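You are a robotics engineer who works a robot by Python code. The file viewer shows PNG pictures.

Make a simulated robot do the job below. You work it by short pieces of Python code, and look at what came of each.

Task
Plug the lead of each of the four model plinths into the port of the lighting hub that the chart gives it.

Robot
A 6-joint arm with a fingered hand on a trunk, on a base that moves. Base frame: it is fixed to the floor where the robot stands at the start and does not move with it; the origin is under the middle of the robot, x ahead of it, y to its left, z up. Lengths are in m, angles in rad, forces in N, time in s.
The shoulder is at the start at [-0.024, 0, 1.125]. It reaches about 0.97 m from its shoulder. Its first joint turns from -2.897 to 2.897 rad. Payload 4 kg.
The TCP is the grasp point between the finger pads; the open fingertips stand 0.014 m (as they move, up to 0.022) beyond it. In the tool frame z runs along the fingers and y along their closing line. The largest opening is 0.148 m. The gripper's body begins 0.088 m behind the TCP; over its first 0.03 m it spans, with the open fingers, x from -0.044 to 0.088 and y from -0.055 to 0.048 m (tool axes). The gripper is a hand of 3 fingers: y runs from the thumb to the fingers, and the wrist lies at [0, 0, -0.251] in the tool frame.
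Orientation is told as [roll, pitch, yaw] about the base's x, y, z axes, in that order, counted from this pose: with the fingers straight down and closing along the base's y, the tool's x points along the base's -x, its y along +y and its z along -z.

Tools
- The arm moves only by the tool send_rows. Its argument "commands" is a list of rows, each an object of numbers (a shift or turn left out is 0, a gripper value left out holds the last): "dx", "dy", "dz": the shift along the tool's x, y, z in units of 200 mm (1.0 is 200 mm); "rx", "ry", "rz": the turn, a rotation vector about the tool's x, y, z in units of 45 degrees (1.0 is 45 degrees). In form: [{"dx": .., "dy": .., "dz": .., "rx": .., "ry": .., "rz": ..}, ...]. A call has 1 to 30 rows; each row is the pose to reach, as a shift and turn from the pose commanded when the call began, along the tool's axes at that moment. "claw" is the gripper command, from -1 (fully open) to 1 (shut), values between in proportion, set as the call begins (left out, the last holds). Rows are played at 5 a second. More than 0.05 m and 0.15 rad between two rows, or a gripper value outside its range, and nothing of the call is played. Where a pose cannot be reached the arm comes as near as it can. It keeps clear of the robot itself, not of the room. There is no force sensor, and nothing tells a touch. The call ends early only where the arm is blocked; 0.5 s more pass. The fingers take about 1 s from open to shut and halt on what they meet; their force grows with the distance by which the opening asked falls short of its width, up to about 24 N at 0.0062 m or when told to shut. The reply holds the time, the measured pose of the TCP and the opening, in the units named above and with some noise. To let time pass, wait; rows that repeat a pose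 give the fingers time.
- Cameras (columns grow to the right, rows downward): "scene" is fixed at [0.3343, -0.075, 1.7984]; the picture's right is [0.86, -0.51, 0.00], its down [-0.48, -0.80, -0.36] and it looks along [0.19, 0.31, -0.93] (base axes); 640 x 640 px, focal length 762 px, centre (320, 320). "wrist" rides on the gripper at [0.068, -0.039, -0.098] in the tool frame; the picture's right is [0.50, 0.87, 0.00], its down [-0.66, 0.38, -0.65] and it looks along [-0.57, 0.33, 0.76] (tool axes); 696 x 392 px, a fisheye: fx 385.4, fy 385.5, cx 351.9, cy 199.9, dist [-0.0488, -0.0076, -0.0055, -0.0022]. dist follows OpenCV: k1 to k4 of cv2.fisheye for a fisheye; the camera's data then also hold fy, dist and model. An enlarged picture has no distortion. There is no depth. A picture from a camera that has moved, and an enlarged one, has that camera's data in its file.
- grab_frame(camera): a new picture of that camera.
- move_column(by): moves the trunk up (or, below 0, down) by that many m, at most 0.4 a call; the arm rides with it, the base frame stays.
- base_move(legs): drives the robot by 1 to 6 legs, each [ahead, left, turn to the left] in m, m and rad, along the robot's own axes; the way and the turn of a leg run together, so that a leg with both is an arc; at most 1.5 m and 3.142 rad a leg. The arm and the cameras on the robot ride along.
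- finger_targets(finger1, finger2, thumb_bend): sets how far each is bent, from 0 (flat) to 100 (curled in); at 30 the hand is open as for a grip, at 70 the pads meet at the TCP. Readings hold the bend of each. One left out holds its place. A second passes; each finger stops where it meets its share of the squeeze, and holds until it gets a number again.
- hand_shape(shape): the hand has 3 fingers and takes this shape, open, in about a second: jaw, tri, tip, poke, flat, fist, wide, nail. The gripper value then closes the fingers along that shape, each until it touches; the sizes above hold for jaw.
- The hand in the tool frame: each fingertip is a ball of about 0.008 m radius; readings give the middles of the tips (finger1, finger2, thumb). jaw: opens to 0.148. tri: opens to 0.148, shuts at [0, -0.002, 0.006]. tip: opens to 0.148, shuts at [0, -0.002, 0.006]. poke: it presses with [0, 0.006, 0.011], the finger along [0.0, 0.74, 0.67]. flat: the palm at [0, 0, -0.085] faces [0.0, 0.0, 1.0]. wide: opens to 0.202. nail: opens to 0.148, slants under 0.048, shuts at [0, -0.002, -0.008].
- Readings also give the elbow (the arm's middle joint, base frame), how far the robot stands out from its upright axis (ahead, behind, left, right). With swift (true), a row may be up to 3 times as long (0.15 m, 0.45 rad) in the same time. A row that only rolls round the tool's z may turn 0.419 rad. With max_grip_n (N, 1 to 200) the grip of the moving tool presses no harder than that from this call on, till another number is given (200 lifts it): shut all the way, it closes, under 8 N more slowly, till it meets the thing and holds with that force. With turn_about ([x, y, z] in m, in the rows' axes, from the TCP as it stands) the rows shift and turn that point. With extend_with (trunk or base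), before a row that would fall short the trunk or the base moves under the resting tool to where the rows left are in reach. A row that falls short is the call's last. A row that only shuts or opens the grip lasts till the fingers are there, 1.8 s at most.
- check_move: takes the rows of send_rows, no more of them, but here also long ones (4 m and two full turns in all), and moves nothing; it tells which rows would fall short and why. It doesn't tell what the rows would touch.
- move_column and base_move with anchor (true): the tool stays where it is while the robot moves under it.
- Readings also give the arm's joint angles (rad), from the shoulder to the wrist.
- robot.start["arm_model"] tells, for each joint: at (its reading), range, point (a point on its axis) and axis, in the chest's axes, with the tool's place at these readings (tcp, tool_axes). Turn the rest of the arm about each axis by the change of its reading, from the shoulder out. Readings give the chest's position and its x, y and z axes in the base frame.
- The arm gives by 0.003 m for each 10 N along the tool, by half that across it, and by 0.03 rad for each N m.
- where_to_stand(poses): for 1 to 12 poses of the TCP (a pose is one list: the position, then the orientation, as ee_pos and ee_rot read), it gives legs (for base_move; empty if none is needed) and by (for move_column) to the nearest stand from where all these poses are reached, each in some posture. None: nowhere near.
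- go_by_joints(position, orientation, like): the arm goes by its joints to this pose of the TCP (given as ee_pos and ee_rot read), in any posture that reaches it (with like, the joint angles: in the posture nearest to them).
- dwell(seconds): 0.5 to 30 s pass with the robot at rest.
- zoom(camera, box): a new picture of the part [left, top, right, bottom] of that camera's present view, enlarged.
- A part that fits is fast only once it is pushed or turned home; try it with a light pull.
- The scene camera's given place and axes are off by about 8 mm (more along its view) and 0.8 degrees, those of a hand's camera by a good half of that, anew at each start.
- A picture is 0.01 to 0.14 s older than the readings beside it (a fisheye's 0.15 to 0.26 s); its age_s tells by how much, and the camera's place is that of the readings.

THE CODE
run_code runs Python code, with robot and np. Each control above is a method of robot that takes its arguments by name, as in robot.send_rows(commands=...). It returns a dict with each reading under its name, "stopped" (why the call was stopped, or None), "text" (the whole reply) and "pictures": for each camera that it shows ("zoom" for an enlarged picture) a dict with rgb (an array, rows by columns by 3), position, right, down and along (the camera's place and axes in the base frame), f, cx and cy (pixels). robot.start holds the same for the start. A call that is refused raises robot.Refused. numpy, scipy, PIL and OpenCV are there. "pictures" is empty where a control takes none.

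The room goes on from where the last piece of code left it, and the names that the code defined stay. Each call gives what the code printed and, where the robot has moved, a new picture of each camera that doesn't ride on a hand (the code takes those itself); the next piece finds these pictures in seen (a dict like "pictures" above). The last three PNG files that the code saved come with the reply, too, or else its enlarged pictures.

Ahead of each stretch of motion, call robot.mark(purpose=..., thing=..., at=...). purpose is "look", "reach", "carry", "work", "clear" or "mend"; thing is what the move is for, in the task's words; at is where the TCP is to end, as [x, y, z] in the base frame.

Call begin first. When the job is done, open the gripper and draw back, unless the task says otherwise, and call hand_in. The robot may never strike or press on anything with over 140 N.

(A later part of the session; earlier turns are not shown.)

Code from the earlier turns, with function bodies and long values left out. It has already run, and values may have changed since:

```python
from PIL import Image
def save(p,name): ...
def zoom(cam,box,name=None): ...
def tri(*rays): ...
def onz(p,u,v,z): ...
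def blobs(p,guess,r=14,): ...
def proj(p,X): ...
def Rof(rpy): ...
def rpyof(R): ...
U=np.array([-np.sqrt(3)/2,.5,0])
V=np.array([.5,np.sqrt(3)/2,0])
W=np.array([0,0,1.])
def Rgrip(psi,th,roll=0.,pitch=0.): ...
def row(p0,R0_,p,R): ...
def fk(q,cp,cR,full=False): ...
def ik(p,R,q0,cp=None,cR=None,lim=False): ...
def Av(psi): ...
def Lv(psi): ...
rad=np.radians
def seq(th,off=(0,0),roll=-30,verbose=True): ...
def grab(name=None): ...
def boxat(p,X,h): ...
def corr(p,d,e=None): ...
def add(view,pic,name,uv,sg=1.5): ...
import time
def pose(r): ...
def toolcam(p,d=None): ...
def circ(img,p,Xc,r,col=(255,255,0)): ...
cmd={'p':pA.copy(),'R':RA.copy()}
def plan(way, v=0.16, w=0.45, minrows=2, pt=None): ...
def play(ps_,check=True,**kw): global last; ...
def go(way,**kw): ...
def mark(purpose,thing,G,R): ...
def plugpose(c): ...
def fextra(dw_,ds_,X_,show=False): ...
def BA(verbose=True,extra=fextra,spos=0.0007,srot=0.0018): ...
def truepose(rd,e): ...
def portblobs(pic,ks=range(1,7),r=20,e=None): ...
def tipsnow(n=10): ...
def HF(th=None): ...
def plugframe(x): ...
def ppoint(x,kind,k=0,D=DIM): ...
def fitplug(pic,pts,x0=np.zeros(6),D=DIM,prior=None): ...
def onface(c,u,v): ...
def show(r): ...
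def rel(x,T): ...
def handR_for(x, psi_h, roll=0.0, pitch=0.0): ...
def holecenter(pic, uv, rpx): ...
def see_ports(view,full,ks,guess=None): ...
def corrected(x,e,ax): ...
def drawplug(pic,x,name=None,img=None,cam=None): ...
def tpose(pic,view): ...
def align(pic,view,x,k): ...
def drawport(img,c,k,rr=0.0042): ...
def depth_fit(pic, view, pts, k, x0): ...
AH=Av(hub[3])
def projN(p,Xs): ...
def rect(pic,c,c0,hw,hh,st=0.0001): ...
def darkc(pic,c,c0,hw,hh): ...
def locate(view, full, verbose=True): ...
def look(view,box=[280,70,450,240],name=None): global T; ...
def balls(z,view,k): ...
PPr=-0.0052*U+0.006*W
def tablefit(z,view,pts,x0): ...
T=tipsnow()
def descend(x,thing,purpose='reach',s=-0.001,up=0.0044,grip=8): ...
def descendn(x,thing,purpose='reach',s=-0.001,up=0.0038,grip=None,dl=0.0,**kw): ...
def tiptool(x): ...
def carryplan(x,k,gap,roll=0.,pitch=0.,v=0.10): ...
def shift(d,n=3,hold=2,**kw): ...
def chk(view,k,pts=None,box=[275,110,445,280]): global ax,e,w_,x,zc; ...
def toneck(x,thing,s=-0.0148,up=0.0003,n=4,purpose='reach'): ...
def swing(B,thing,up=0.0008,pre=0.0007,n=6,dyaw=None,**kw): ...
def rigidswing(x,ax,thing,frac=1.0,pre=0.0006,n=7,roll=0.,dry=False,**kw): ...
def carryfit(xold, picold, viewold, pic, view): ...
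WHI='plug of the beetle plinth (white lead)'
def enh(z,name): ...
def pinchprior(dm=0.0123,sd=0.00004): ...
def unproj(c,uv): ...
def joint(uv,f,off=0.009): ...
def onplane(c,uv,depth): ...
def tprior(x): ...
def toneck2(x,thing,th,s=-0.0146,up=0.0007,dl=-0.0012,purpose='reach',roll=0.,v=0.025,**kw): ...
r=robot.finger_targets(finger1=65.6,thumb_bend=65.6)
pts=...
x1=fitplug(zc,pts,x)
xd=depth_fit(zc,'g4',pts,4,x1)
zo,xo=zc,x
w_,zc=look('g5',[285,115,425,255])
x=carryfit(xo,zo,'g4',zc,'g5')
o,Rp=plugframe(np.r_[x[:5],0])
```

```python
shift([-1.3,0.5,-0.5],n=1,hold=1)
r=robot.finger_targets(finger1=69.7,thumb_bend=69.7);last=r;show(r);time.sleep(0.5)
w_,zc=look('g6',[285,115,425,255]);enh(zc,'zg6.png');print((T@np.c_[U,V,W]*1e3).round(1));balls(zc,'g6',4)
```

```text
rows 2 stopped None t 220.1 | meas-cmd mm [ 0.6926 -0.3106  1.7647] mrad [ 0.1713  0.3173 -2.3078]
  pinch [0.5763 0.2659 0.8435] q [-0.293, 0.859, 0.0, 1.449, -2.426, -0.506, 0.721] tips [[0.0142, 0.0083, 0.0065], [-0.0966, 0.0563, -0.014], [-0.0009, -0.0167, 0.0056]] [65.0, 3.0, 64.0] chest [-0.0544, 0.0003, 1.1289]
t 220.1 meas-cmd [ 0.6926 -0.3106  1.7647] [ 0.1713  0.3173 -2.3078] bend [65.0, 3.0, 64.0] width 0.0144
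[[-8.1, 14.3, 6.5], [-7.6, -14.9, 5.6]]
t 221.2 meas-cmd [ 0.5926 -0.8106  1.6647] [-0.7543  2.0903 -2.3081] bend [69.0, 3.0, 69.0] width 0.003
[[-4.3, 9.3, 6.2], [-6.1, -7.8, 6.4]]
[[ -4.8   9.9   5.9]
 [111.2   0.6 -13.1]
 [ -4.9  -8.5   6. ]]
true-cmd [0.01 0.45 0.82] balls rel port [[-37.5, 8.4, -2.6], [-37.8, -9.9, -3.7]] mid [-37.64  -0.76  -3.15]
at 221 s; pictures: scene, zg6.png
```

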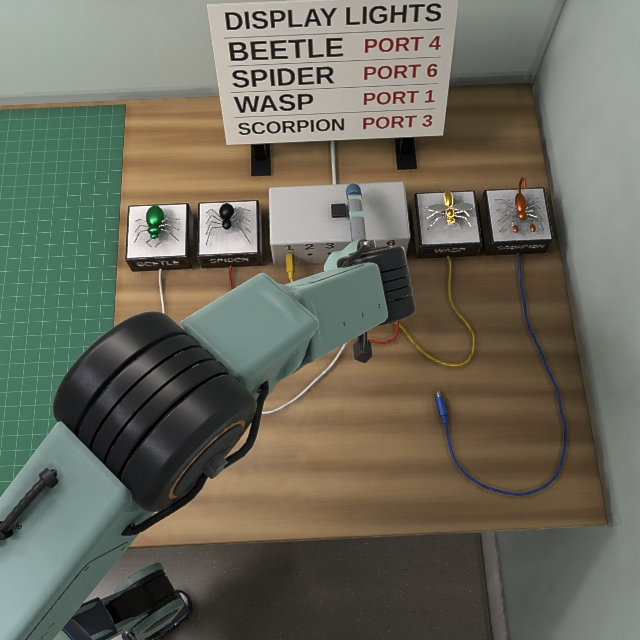

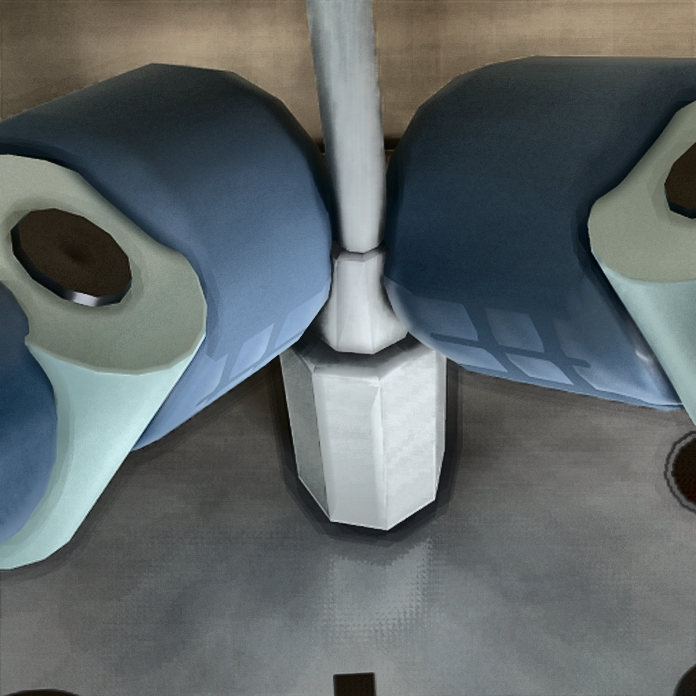

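```python
pts=[('b',0,(381,386)),('b',-1,(314,375)),('b',1,(437,352)),('f',0,(387,530)),('f',-1,(331,521)),('f',1,(434,500)),('f',-2,(299,478))]
xd=depth_fit(zc,'g6',pts,4,x);rel(xd,T);x=xd;drawplug(zc,x,'o.png');e,ax=align(zc,'g6',x,4)
```

```text
pos mm [ 24.1031   1.0264 -11.553 ] ypr deg [ 2.1737 -1.0892 11.0906] rms 0.43 sd [0.3987 0.0619 0.1977] [0.1765 0.2483 0.6131]
  constrained depth mm 3.89 yaw,pitch [1.5 4. ]
tip in plug frame [-15.6   9.5  -0.5] 9.5
tip in plug frame [-16.4  -8.9  -0.6] 8.9
axis below pinch line mm -0.54
g6 pin tip rel port (in,left,up) mm [3.89 0.   0.25] axis yaw,pitch deg [1.5 4. ] axis at face [ 0.   -0.1  -0.02]
at 221 s; pictures: o.png
```

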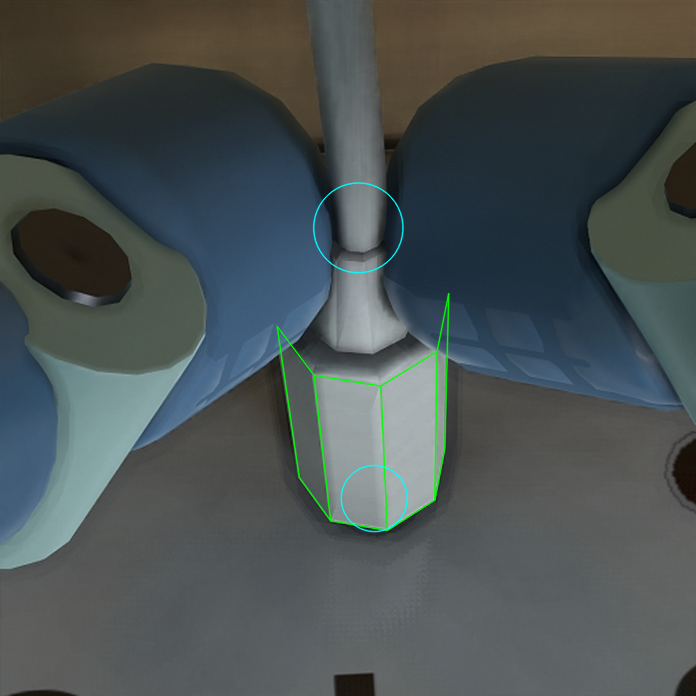

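```python
rigidswing(x,ax,WHI,n=6,pre=0.0035)
w_,zc=look('g7',[285,115,425,255]);B=balls(zc,'g7',4);print((T@np.c_[U,V,W]*1e3).round(1));enh(zc,'zg7.png')
```

```text
rows 8 stopped None t 222.9 | meas-cmd mm [-0.5512 -1.6653 -0.2025] mrad [3.9429 3.447  4.1727]
  pinch [0.576  0.2687 0.8448] q [-0.316, 0.867, 0.0, 1.401, -2.608, -0.541, 0.932] tips [[0.0083, 0.0051, 0.0067], [-0.0966, 0.0563, -0.014], [0.0014, -0.0098, 0.0064]] [69.0, 3.0, 68.0] chest [-0.0546, -0.0002, 1.1289]
t 222.9 meas-cmd [-0.5512 -1.6653 -0.2025] [3.9429 3.447  4.1727] bend [69.0, 3.0, 68.0] width 0.003
[[-4.6, 8.6, 6.7], [-6.1, -7.8, 6.4]]
true-cmd [-2.02  0.37 -0.67] balls rel port [[-36.3, 8.5, -1.7], [-36.6, -8.9, -2.5]] mid [-36.46  -0.22  -2.09]
[[ -5.2   9.    6. ]
 [111.2   0.6 -13.1]
 [ -5.   -8.4   6. ]]
at 223 s; pictures: scene, zg7.png
```

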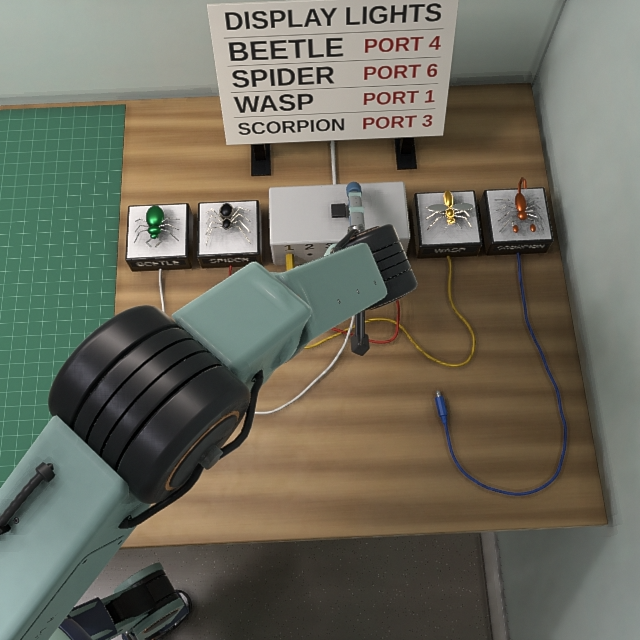

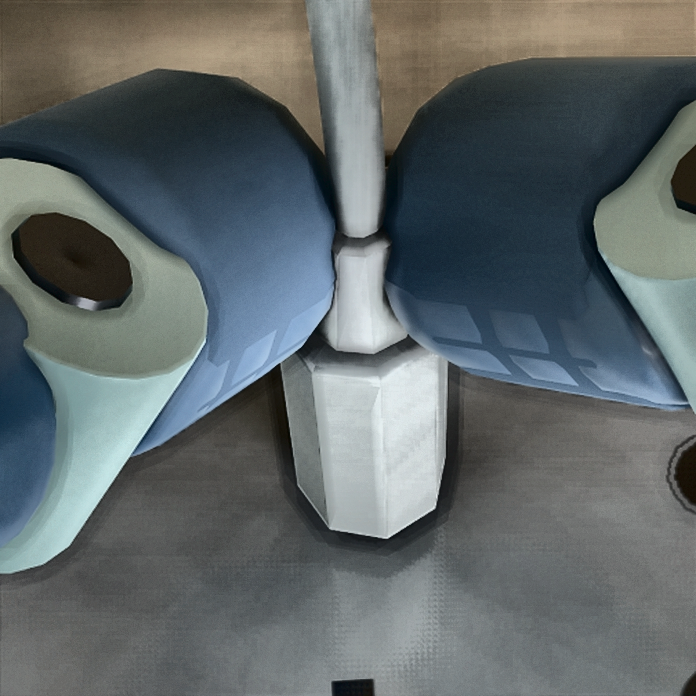

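```python
pts=[('b',0,(381,387)),('b',-1,(314,375)),('b',1,(438,354)),('f',0,(387,538)),('f',-1,(330,529)),('f',1,(435,509)),('f',-2,(298,486))]
xd=depth_fit(zc,'g7',pts,4,x);rel(xd,T);x=xd;e,ax=align(zc,'g7',x,4)
```

```text
pos mm [ 23.1304   1.0434 -10.716 ] ypr deg [ 2.015   0.1521 10.6919] rms 0.5 sd [0.3835 0.0614 0.1889] [0.1754 0.2483 0.6116]
  constrained depth mm 4.39 yaw,pitch [0.1 1.4]
tip in plug frame [-15.    8.5  -1.2] 8.6
tip in plug frame [-15.4  -8.9  -1.1] 9.0
axis below pinch line mm -1.15
g7 pin tip rel port (in,left,up) mm [4.39 0.02 0.09] axis yaw,pitch deg [0.1 1.4] axis at face [ 0.    0.01 -0.02]
at 223 s; pictures: none, as the robot has not moved
```

```python
shift([4.5,0.4,1.0],n=4)
w_,zc=look('g8',[285,115,425,255]);B=balls(zc,'g8',4);print((T@np.c_[U,V,W]*1e3).round(1));enh(zc,'zg8.png')
```

```text
rows 6 stopped None t 224.2 | meas-cmd mm [-1.9048 -3.2288  0.6975] mrad [2.1938 4.7952 1.8563]
  pinch [0.5764 0.2713 0.8467] q [-0.321, 0.871, 0.0, 1.391, -2.618, -0.546, 0.948] tips [[0.0094, 0.0044, 0.0055], [-0.0966, 0.0563, -0.014], [-0.0005, -0.0112, 0.006]] [68.0, 3.0, 68.0] chest [-0.0552, -0.0008, 1.1295]
t 224.2 meas-cmd [-1.9048 -3.2288  0.6975] [2.1938 4.7952 1.8563] bend [68.0, 3.0, 68.0] width 0.0031
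[[-5.9, 8.5, 5.5], [-5.2, -9.9, 6.0]]
true-cmd [-3.8   0.13 -0.52] balls rel port [[-34.9, 8.5, -1.1], [-34.4, -9.7, -1.6]] mid [-34.66  -0.58  -1.34]
[[ -6.6   8.8   6. ]
 [111.2   0.7 -13.1]
 [ -5.5  -9.4   6. ]]
at 224 s; pictures: scene, zg8.png
```

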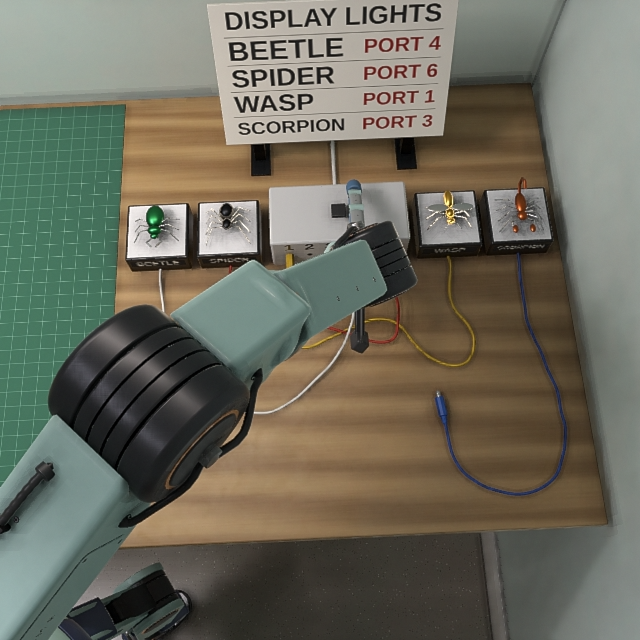

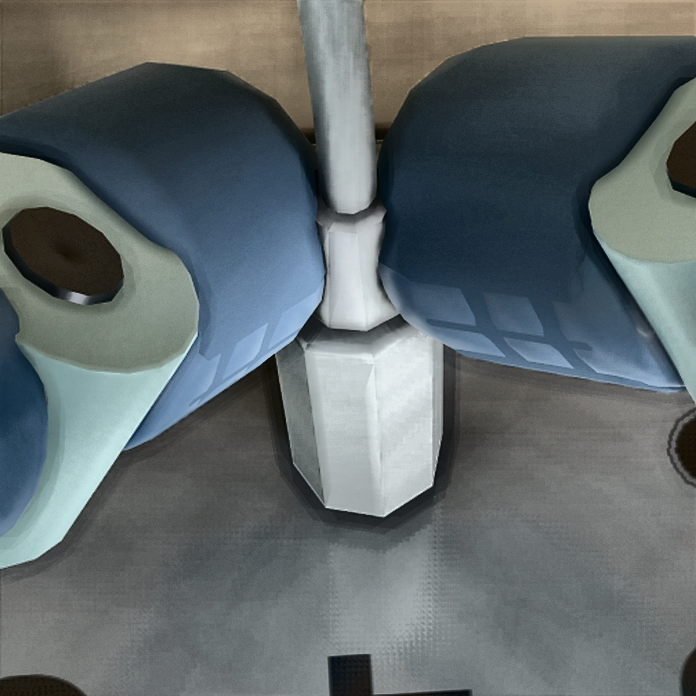

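```python
pts=[('b',0,(374,364)),('b',-1,(306,353)),('f',0,(384,517)),('f',-1,(326,508)),('f',1,(432,486)),('f',-2,(294,463))]
xd=depth_fit(zc,'g8',pts,4,x);rel(xd,T);x=xd;e,ax=align(zc,'g8',x,4)
dl=36*ax[1];du=36*ax[2];print(dl,du)
shift([4.0,np.clip(dl+0.3,-1.2,1.2),np.clip(du+0.2,-1,1.2)],n=4)
w_,zc=look('g9',[285,115,425,255]);B=balls(zc,'g9',4);print((T@np.c_[U,V,W]*1e3).round(1));enh(zc,'zg9.png')
```

```text
pos mm [ 21.0883   0.5941 -11.4821] ypr deg [ 2.5109 -0.6261 11.0734] rms 0.29 sd [0.3824 0.0738 0.1944] [0.1994 0.2569 0.6956]
  constrained depth mm 5.07 yaw,pitch [0.6 0.7]
tip in plug frame [-14.2   8.8  -1.2] 8.9
tip in plug frame [-13.9  -9.3  -0.7] 9.4
axis below pinch line mm -0.94
g8 pin tip rel port (in,left,up) mm [5.07 0.04 0.06] axis yaw,pitch deg [0.6 0.7] axis at face [ 0.   -0.01  0.  ]
0.3620933349156743 0.4158956040989445
rows 6 stopped None t 225.9 | meas-cmd mm [-0.3927 -0.0733 -1.4184] mrad [4.8511 1.6622 3.1778]
  pinch [0.5792 0.2783 0.8452] q [-0.328, 0.876, 0.0, 1.374, -2.625, -0.552, 0.963] tips [[0.0123, 0.002, 0.006], [-0.0966, 0.0563, -0.014], [0.0001, -0.0125, 0.0064]] [68.0, 3.0, 68.0] chest [-0.0546, -0.0003, 1.1294]
t 225.9 meas-cmd [-0.3927 -0.0733 -1.4184] [4.8511 1.6622 3.1778] bend [68.0, 3.0, 68.0] width 0.004
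[[-9.7, 7.9, 6.0], [-6.3, -10.8, 6.4]]
true-cmd [-1.37  0.34 -0.39] balls rel port [[-30.9, 8.7, -1.4], [-28.6, -10.3, -2.2]] mid [-29.79  -0.79  -1.82]
[[ -9.3   8.    6. ]
 [111.2   0.7 -13.1]
 [ -6.5 -10.9   7. ]]
at 226 s; pictures: scene, zg9.png
```

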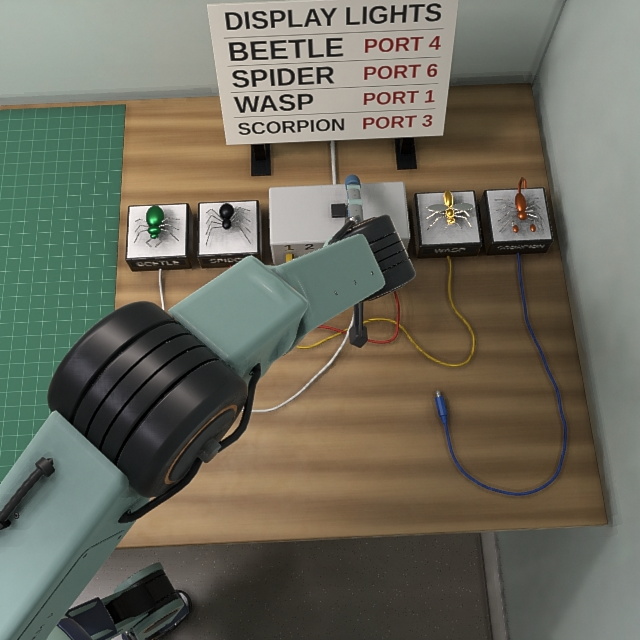

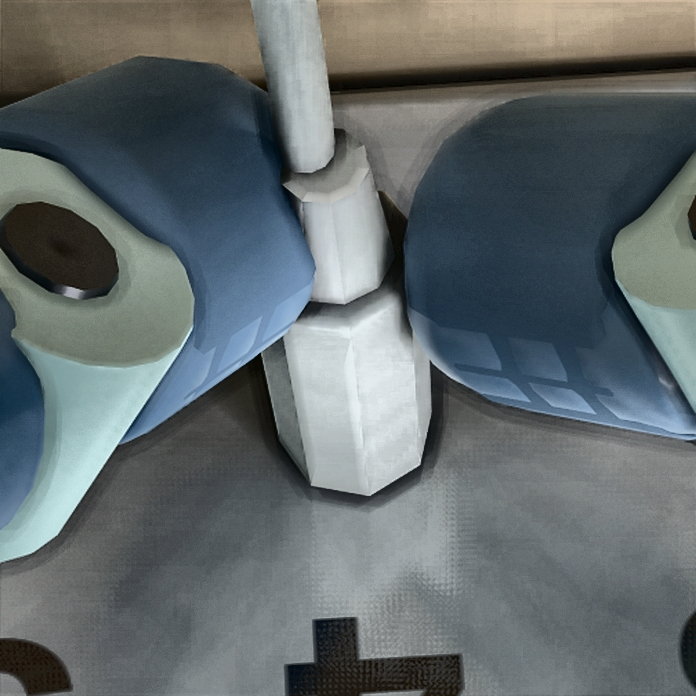

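```python
pts=[('b',0,(352,338)),('b',-1,(283,328)),('f',0,(370,495)),('f',-1,(310,487)),('f',1,(420,464)),('f',-2,(278,442))]
xd=depth_fit(zc,'g9',pts,4,x);rel(xd,T);x=xd;e,ax=align(zc,'g9',x,4)
r=robot.dwell(seconds=0.5);last=r;show(r)
w_,zc=look('h1',[285,115,425,255]);B=balls(zc,'h1',4);print((T@np.c_[U,V,W]*1e3).round(1));enh(zc,'zh1.png')
s=zoom('scene',[115,190,275,280],'s.png')
```

```text
pos mm [ 18.357   -0.7308 -11.9298] ypr deg [ 3.2856 -1.0354 11.1064] rms 0.76 sd [0.3546 0.0717 0.1845] [0.2002 0.2477 0.6836]
  constrained depth mm 8.74 yaw,pitch [1.3 0.3]
tip in plug frame [-13.8   9.5  -1.8] 9.7
tip in plug frame [-11.9  -9.5  -1.6] 9.7
axis below pinch line mm -1.69
g9 pin tip rel port (in,left,up) mm [8.74 0.03 0.09] axis yaw,pitch deg [1.3 0.3] axis at face [ 0.   -0.17  0.04]
t 226.4 meas-cmd [-0.7927 -2.3733  0.1816] [2.6467 3.9037 1.8583] bend [68.0, 3.0, 70.0] width 0.0022
[[-9.4, 7.4, 7.5], [-4.7, -8.9, 7.5]]
true-cmd [-1.68 -0.2  -0.19] balls rel port [[-30.8, 8.2, -2.1], [-27.5, -8.3, -1.3]] mid [-29.15  -0.04  -1.72]
[[ -9.3   8.    7. ]
 [111.2   0.7 -13.1]
 [ -5.   -8.3   7. ]]
at 226 s; pictures: scene, zh1.png, s.png
```

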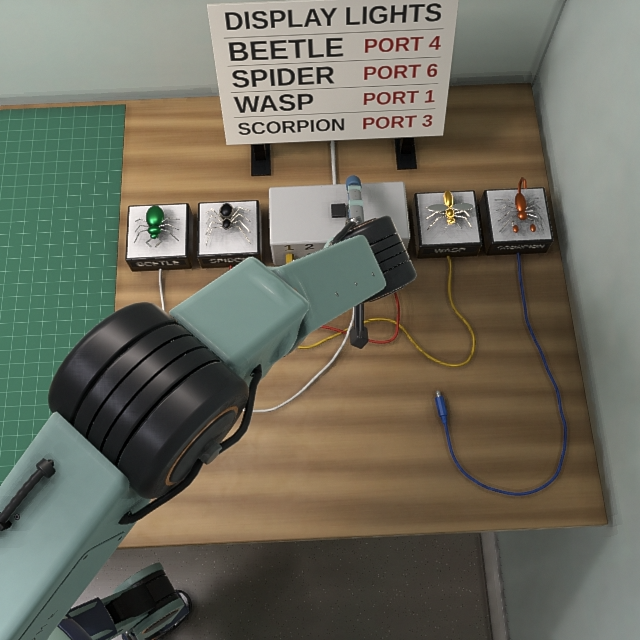

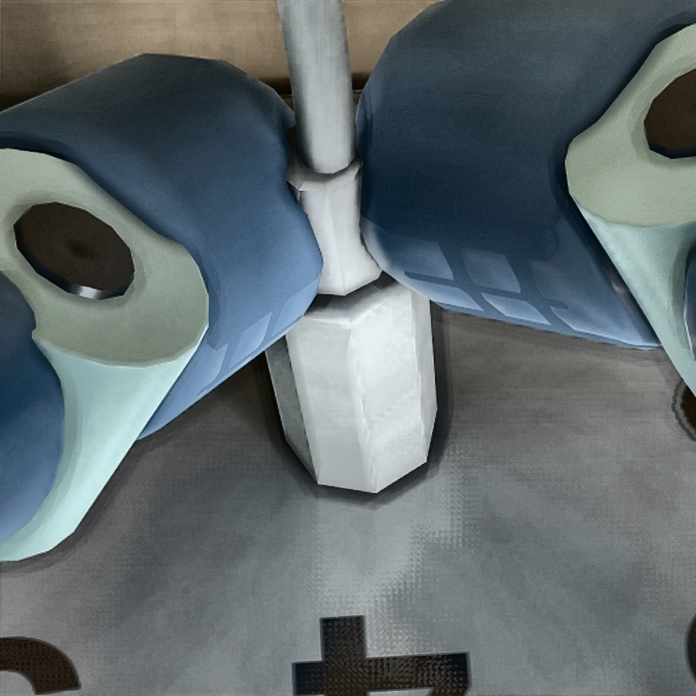

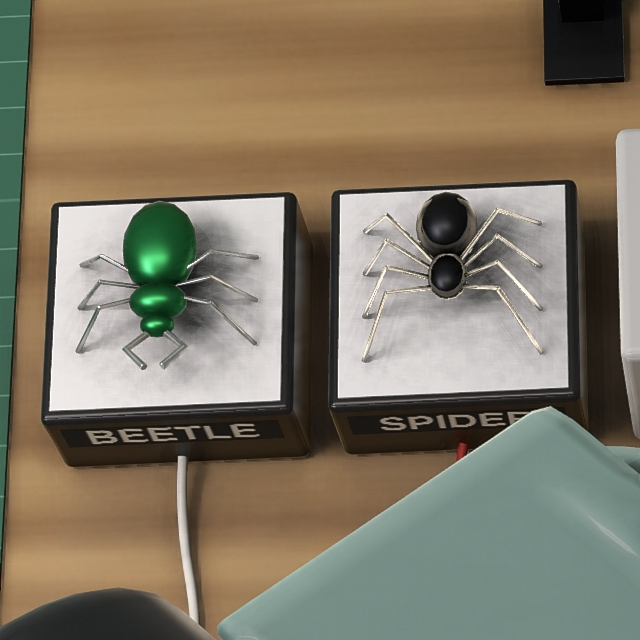

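```python
shift([2.8,0.5,0.6],n=3)
w_,zc=look('h2',[285,115,425,255]);B=balls(zc,'h2',4);print((T@np.c_[U,V,W]*1e3).round(1));enh(zc,'zh2.png')
s=zoom('scene',[115,190,275,280],'s.png')
```

```text
rows 5 stopped None t 227.5 | meas-cmd mm [ 0.938  -1.3815  0.8816] mrad [ 2.7655 -0.5265 -0.7609]
  pinch [0.5813 0.2797 0.8481] q [-0.332, 0.878, 0.0, 1.365, -2.632, -0.555, 0.974] tips [[0.0019, 0.0116, 0.0031], [-0.0966, 0.0563, -0.014], [0.0001, -0.0101, 0.004]] [71.0, 3.0, 67.0] chest [-0.0542, -0.0004, 1.1295]
t 227.5 meas-cmd [ 0.938  -1.3815  0.8816] [ 2.7655 -0.5265 -0.7609] bend [71.0, 3.0, 67.0] width 0.0067
[[4.2, 11.0, 3.1], [-5.1, -8.7, 4.0]]
true-cmd [-0.74 -0.58  0.22] balls rel port [[-16.1, 10.2, 6.9], [-24.5, -8.4, 1.6]] mid [-20.31   0.9    4.26]
[[  3.9  10.7   4. ]
 [111.1   0.7 -13. ]
 [ -5.   -8.5   4.9]]
at 228 s; pictures: scene, zh2.png, s.png
```

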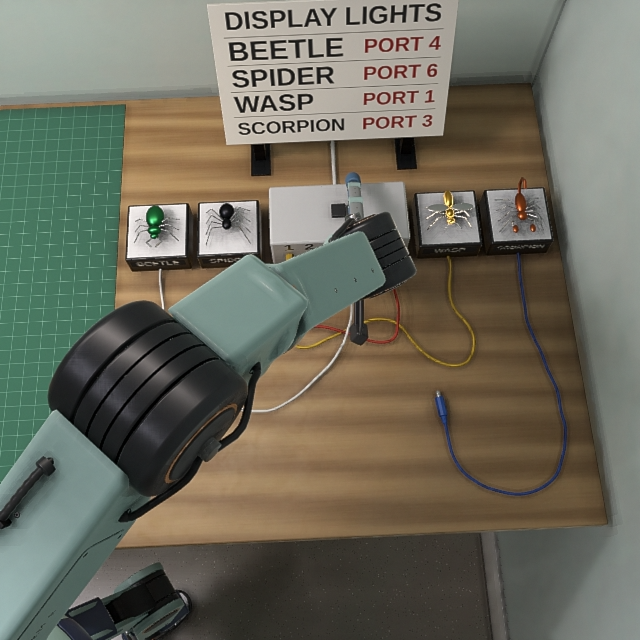

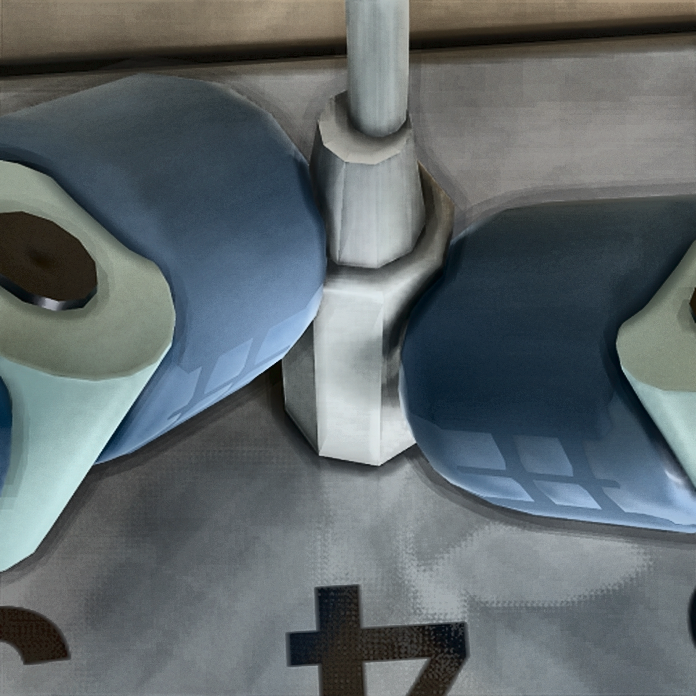

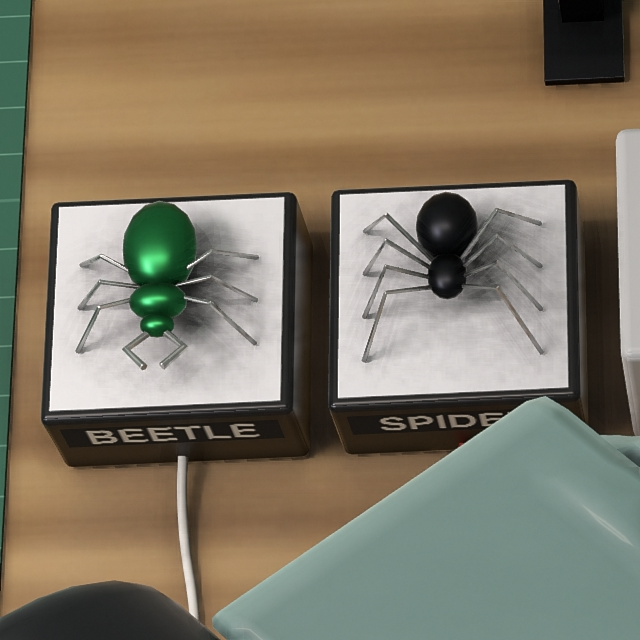

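```python
pts=[('b',0,(383,297)),('f',0,(378,465)),('f',-1,(318,455)),('f',-2,(285,410))]
xd=depth_fit(zc,'h2',pts,4,x);rel(xd,T);x=xd;e,ax=align(zc,'h2',x,4);drawplug(zc,x,'o.png')
for i in range(3):
    s=zoom('scene',[115,190,275,280]);print(s['rgb'][200:370,360:550].mean(),s['rgb'][200:370,70:270].mean())
save(w_,'w.png')
```

```text
pos mm [ 15.5943   0.6483 -13.2726] ypr deg [ 0.1691 -0.7414 11.9094] rms 0.28 sd [0.3702 0.109  0.2007] [0.273  0.3663 1.019 ]
  constrained depth mm 9.5 yaw,pitch [-1.7  0.6]
tip in plug frame [-0.2 10.   6.6] 12.0
tip in plug frame [-8.  -9.1  2.3] 9.4
axis below pinch line mm 4.24
h2 pin tip rel port (in,left,up) mm [ 9.5  -0.22  0.1 ] axis yaw,pitch deg [-1.7  0.6] axis at face [0.   0.07 0.  ]
145.7755108359133 146.41125490196077
145.77046439628484 146.40811764705882
145.77169246646028 146.41676470588234
at 228 s; pictures: o.png, w.png
```

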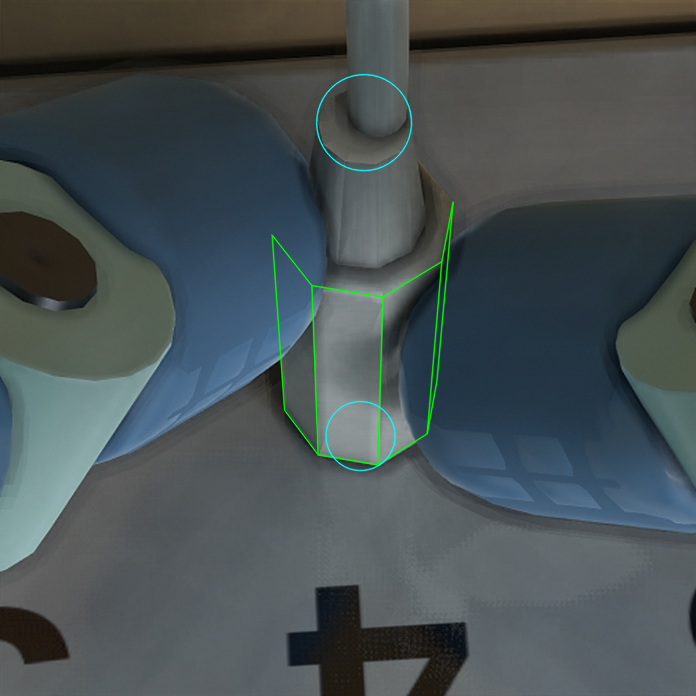

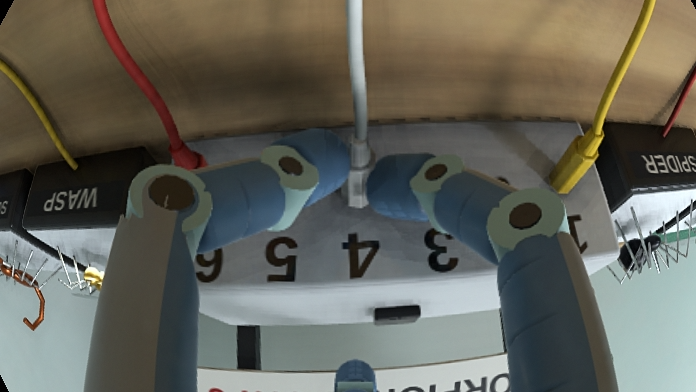

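```python
def lamps(name=None):
    s=zoom('scene',[115,170,275,290]);s2=zoom('scene',[400,160,560,280])
    im=np.hstack([s['rgb'][170:520],s2['rgb'][130:480]])
    if name: Image.fromarray(im).save(name)
    return im
robot.mark(purpose='work',thing=WHI,at=[float(v) for v in cmd['p']-AH*0.005])
shift([-5.0,0,0],n=3)
w_,zc=look('h3',[285,115,425,255]);B=balls(zc,'h3',4);print((T@np.c_[U,V,W]*1e3).round(1));enh(zc,'zh3.png')
lamps('s.png');
```

```text
rows 5 stopped None t 229.1 | meas-cmd mm [ 0.1792 -0.8634  1.1816] mrad [ 5.363  -1.4509 -0.1293]
  pinch [0.5782 0.2758 0.8484] q [-0.326, 0.867, 0.0, 1.386, -2.62, -0.548, 0.956] tips [[0.0156, 0.0011, 0.0075], [-0.0966, 0.0563, -0.014], [0.0003, -0.0106, 0.0059]] [66.0, 3.0, 68.0] chest [-0.0545, -0.0005, 1.1294]
t 229.1 meas-cmd [ 0.1792 -0.8634  1.1816] [ 5.363  -1.4509 -0.1293] bend [66.0, 3.0, 68.0] width 0.0051
[[-13.0, 8.8, 7.5], [-5.6, -9.0, 5.9]]
true-cmd [-0.3   0.54  0.81] balls rel port [[-34.9, 10.7, -3.1], [-29.1, -8.1, 1.0]] mid [-32.02   1.31  -1.05]
[[-13.3   9.    8. ]
 [111.1   0.6 -13.1]
 [ -5.5  -9.4   6. ]]
at 229 s; pictures: scene, zh3.png, s.png
```

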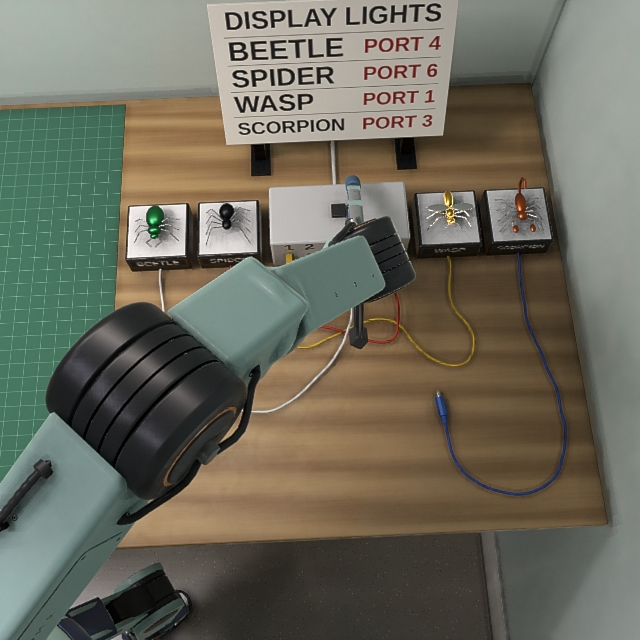

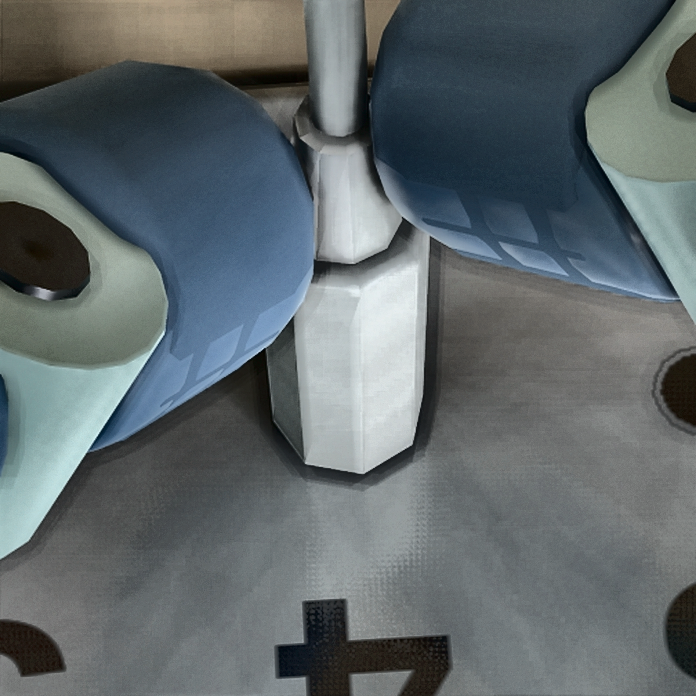

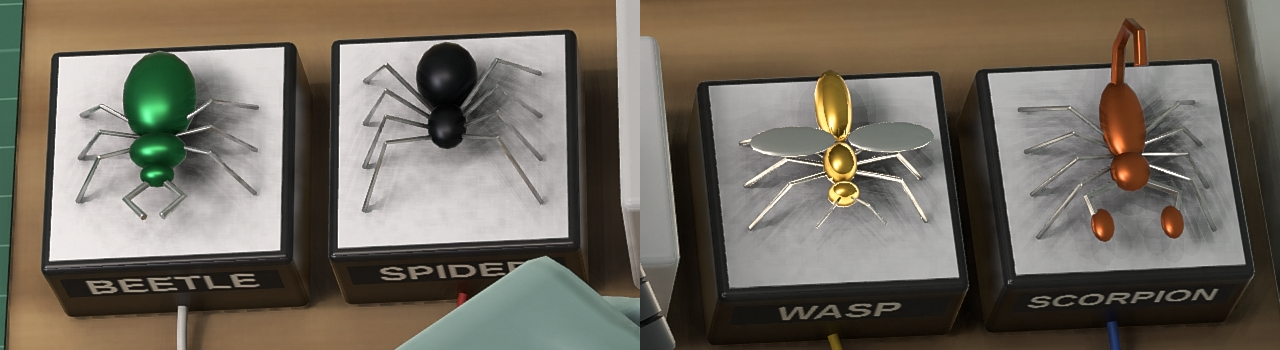

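```python
pts=[('b',0,(361,295)),('b',1,(418,262)),('f',0,(362,474)),('f',-1,(304,465)),('f',1,(413,445)),('f',-2,(273,421))]
xd=depth_fit(zc,'h3',pts,4,x);rel(xd,T);x=xd;e,ax=align(zc,'h3',x,4)
r=robot.finger_targets(finger1=65.6,thumb_bend=65.6);last=r;show(r);time.sleep(0.5)
w_,zc=look('h4',[295,115,415,235]);B=balls(zc,'h4',4);print((T@np.c_[U,V,W]*1e3).round(1));enh(zc,'zh4.png')
lamps('s.png');save(w_,'w.png')
```

```text
pos mm [ 19.0303  -0.5436 -14.851 ] ypr deg [ 0.7898  2.3047 11.1153] rms 0.56 sd [0.3181 0.0698 0.1778] [0.2    0.2947 0.7142]
  constrained depth mm 8.34 yaw,pitch [-1.3  3.7]
tip in plug frame [-17.9   9.8  -1.3] 9.9
tip in plug frame [-11.5  -8.7   3.3] 9.3
axis below pinch line mm 1.12
h3 pin tip rel port (in,left,up) mm [ 8.34 -0.13  0.56] axis yaw,pitch deg [-1.3  3.7] axis at face [0.   0.06 0.02]
t 230.1 meas-cmd [ 0.0792 -0.7634  1.5816] [ 4.4589  0.3331 -0.1334] bend [64.0, 3.0, 65.0] width 0.0158
[[-9.0, 15.1, 6.3], [-8.8, -15.7, 5.7]]
true-cmd [-0.08  0.64  0.64] balls rel port [[-30.9, 17.0, 0.9], [-32.4, -13.8, -0.9]] mid [-31.61   1.57  -0.02]
[[ -8.5  15.5   6. ]
 [111.1   0.6 -13.1]
 [ -9.1 -15.4   6. ]]
at 230 s; pictures: scene, zh4.png, s.png, w.png
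```

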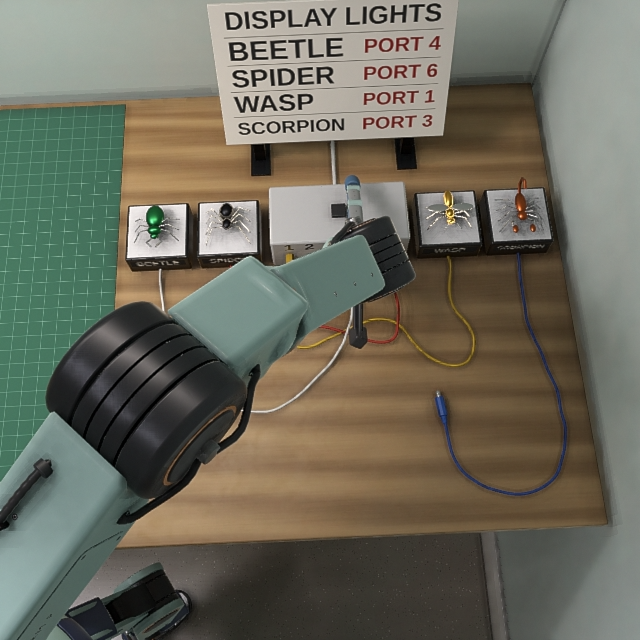

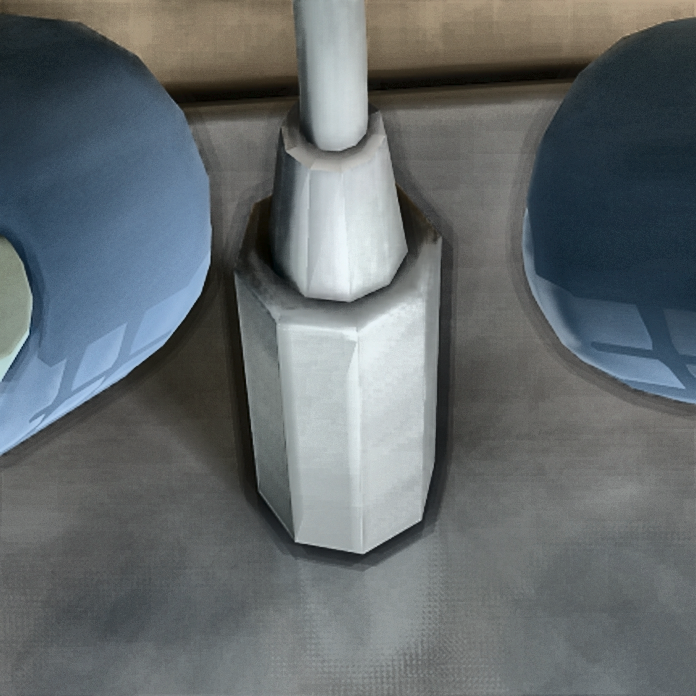

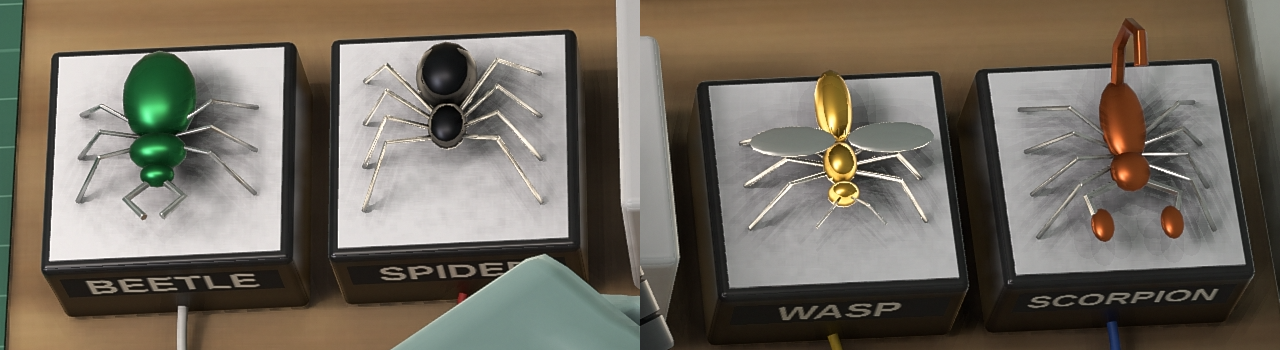

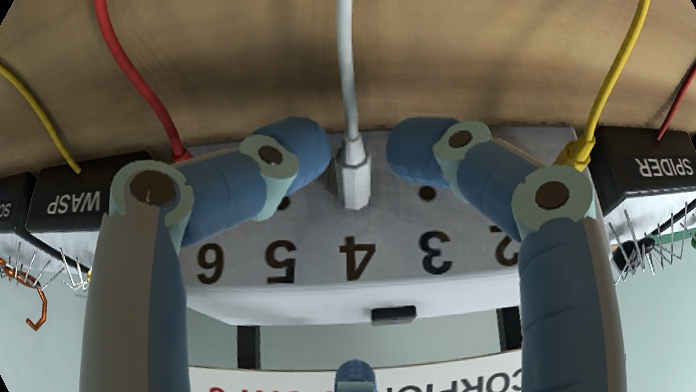

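```python
pts=[('b',0,(358,338)),('b',-1,(277,326)),('b',1,(426,296)),('b',-2,(234,270)),('b',2,(441,238)),('f',0,(362,554)),('f',-1,(294,542)),('f',1,(422,520)),('f',-2,(258,490))]
locate('h4',w_)
x1=fitplug(zc,pts,x);align(zc,'h4',x1,4)
xd=depth_fit(zc,'h4',pts,4,x1);x=xd;e,ax=align(zc,'h4',x,4);drawplug(zc,x,'o.png')
s=zoom('scene',[360,225,420,285],'s.png')
```

```text
locate h4 [-0.47 -0.34  1.93  1.62  0.67 -0.49] [('p3', np.float64(0.89)), ('d3', np.float64(0.99)), ('d4', np.float64(1.01)), ('d5', np.float64(1.0)), ('d6', np.float64(1.0))] res [ 0.1  0.6  0.3 -0.4  0.1 -0.4 -0.5 -0.  -0.1 -0.1]
pos mm [ 18.6898  -0.769  -14.8234] ypr deg [ 1.0788  3.0225 10.6879] rms 1.32 sd [0.6426 0.037  0.3672] [0.1447 0.263  0.4051]
h4 pin tip rel port (in,left,up) mm [ 8.18 -0.1   0.72] axis yaw,pitch deg [-1.   4.5] axis at face [0.   0.05 0.08]
pos mm [ 18.8071  -0.7719 -14.8908] ypr deg [ 1.0646  3.0546 10.714 ] rms 1.26 sd [0.2783 0.0358 0.1548] [0.1381 0.2091 0.3971]
  constrained depth mm 8.3 yaw,pitch [-1.   4.5]
h4 pin tip rel port (in,left,up) mm [ 8.3  -0.11  0.66] axis yaw,pitch deg [-1.   4.5] axis at face [-0.    0.04  0.01]
at 230 s; pictures: o.png, s.png
```

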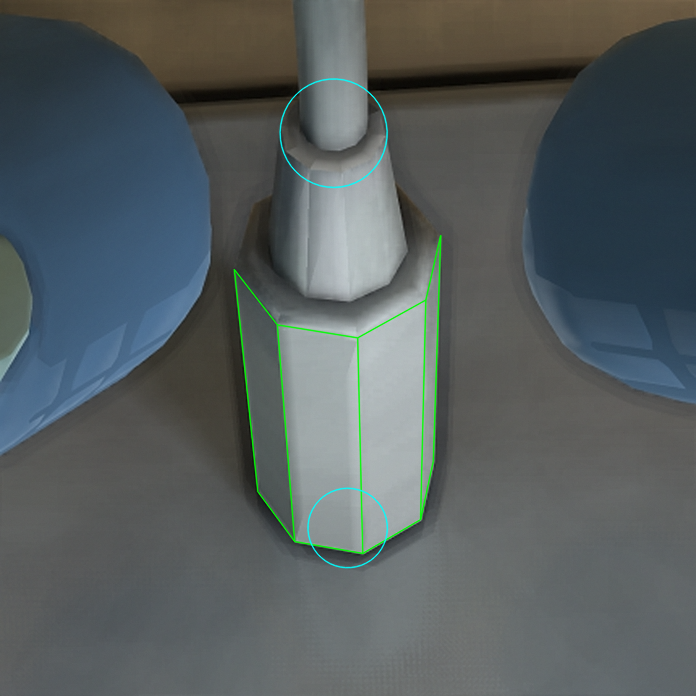

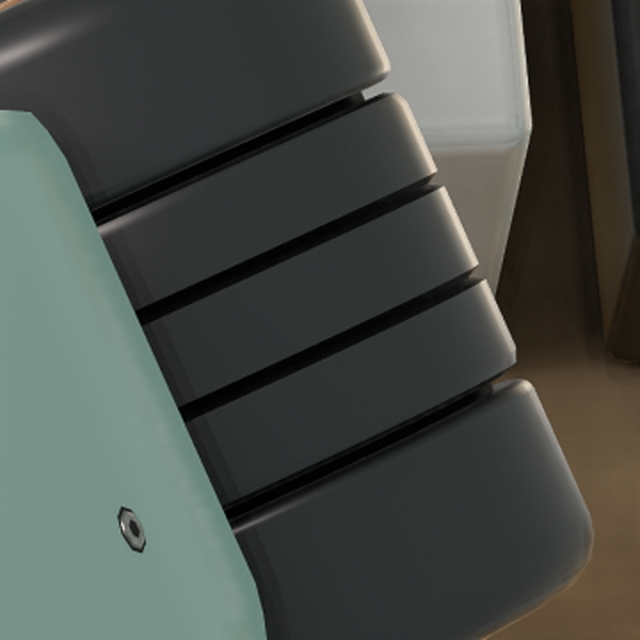

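```python
zo,xo=zc,x
toneck2(x,WHI,rad(25),s=-0.0155,up=0.0002,dl=-0.0005,roll=rad(3),purpose='mend',v=0.012)
time.sleep(0.3)
w_,zc=look('h5',[285,115,425,255]);B=balls(zc,'h5',4);print((T@np.c_[U,V,W]*1e3).round(1))
x=carryfit(xo,zo,'h4',zc,'h5');drawplug(zc,x,'o.png')
o,Rp=plugframe(np.r_[x[:5],0]);print('pinch in plug frame',((PPr-o)@Rp*1e3).round(2))
```

```text
move [-4.4941 -1.2018 -3.7399]
rows 5 stopped None t 231.3 | meas-cmd mm [-0.9358  0.2837 -0.8573] mrad [-4.064   3.7568 -0.3901]
  pinch [0.576  0.272  0.8424] q [-0.312, 0.869, 0.0, 1.412, -2.539, -0.525, 0.859] tips [[0.0153, 0.0086, 0.0063], [-0.0966, 0.0563, -0.014], [-0.0002, -0.018, 0.0057]] [65.0, 3.0, 65.0] chest [-0.0545, -0.0002, 1.1294]
t 231.3 meas-cmd [-0.9358  0.2837 -0.8573] [-4.064   3.7568 -0.3901] bend [65.0, 3.0, 65.0] width 0.0156
[[-9.0, 15.1, 6.3], [-8.8, -15.7, 5.7]]
true-cmd [0.71 0.42 0.03] balls rel port [[-34.7, 15.5, -3.6], [-35.9, -15.3, -5.4]] mid [-35.28   0.12  -4.47]
[[ -8.5  15.5   6. ]
 [111.1   0.7 -13.1]
 [ -9.  -15.4   6. ]]
pinch in plug frame [-14.84  -0.72  -0.4 ]
at 231 s; pictures: scene, zh5.png, o.png
```

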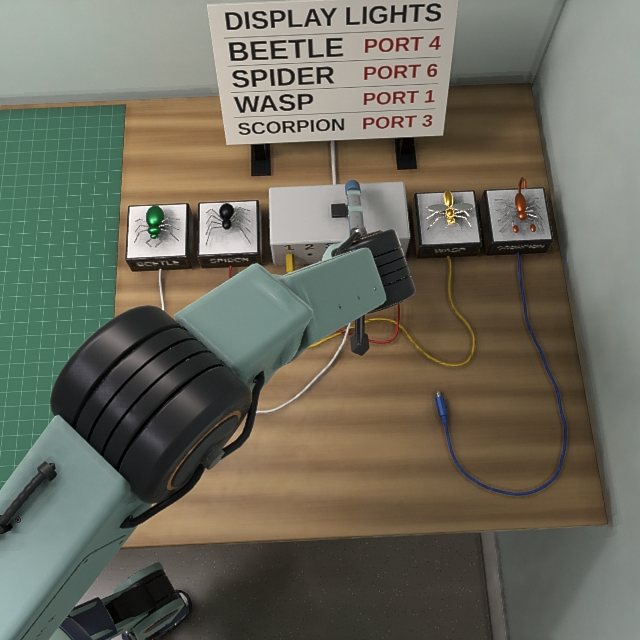

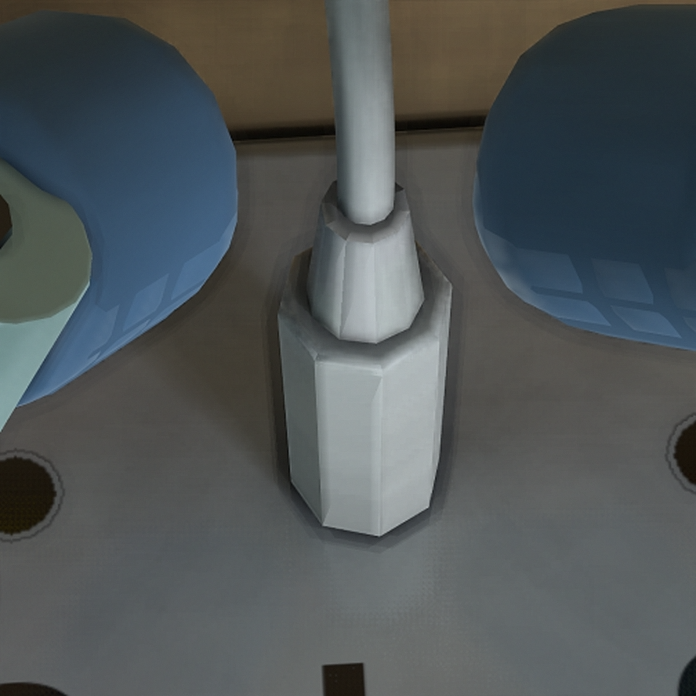

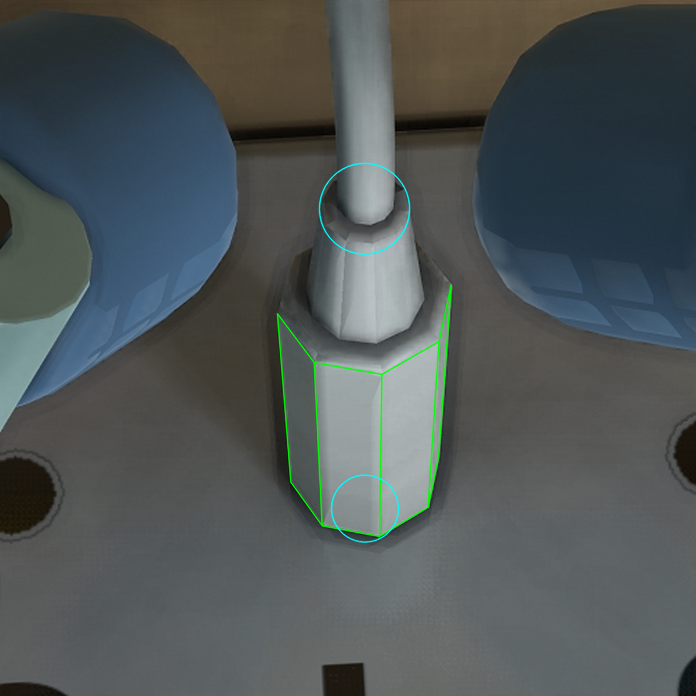

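```python
shift([0,0,0.7],n=1,hold=0)
r=robot.finger_targets(finger1=70,thumb_bend=70);last=r;show(r);time.sleep(0.5)
w_,zc=look('h6',[285,115,425,255]);enh(zc,'zh6.png');print((T@np.c_[U,V,W]*1e3).round(1));balls(zc,'h6',4)
```

```text
rows 1 stopped None t 231.7 | meas-cmd mm [0.4642 0.0837 0.7427] mrad [-4.064   3.7568 -0.3901]
  pinch [0.5774 0.2718 0.8447] q [-0.312, 0.867, 0.0, 1.412, -2.541, -0.527, 0.86] tips [[0.0153, 0.0086, 0.0063], [-0.0966, 0.0563, -0.014], [-0.0002, -0.018, 0.0057]] [65.0, 3.0, 65.0] chest [-0.0545, -0.0002, 1.1294]
t 231.7 meas-cmd [0.4642 0.0837 0.7427] [-4.064   3.7568 -0.3901] bend [65.0, 3.0, 65.0] width 0.0156
[[-9.0, 15.1, 6.3], [-8.8, -15.7, 5.7]]
t 232.9 meas-cmd [-0.2358 -0.7163 -0.7573] [-4.064   3.7568 -0.3901] bend [68.0, 3.0, 69.0] width 0.002
[[-3.1, 10.3, 6.6], [-4.3, -7.7, 5.7]]
[[ -3.5  10.3   7. ]
 [111.1   0.7 -13.1]
 [ -4.1  -6.7   6. ]]
true-cmd [-1.02  0.55 -0.19] balls rel port [[-31.6, 10.3, -2.1], [-33.0, -6.7, -2.3]] mid [-32.29   1.79  -2.2 ]
at 233 s; pictures: scene, zh6.png
```

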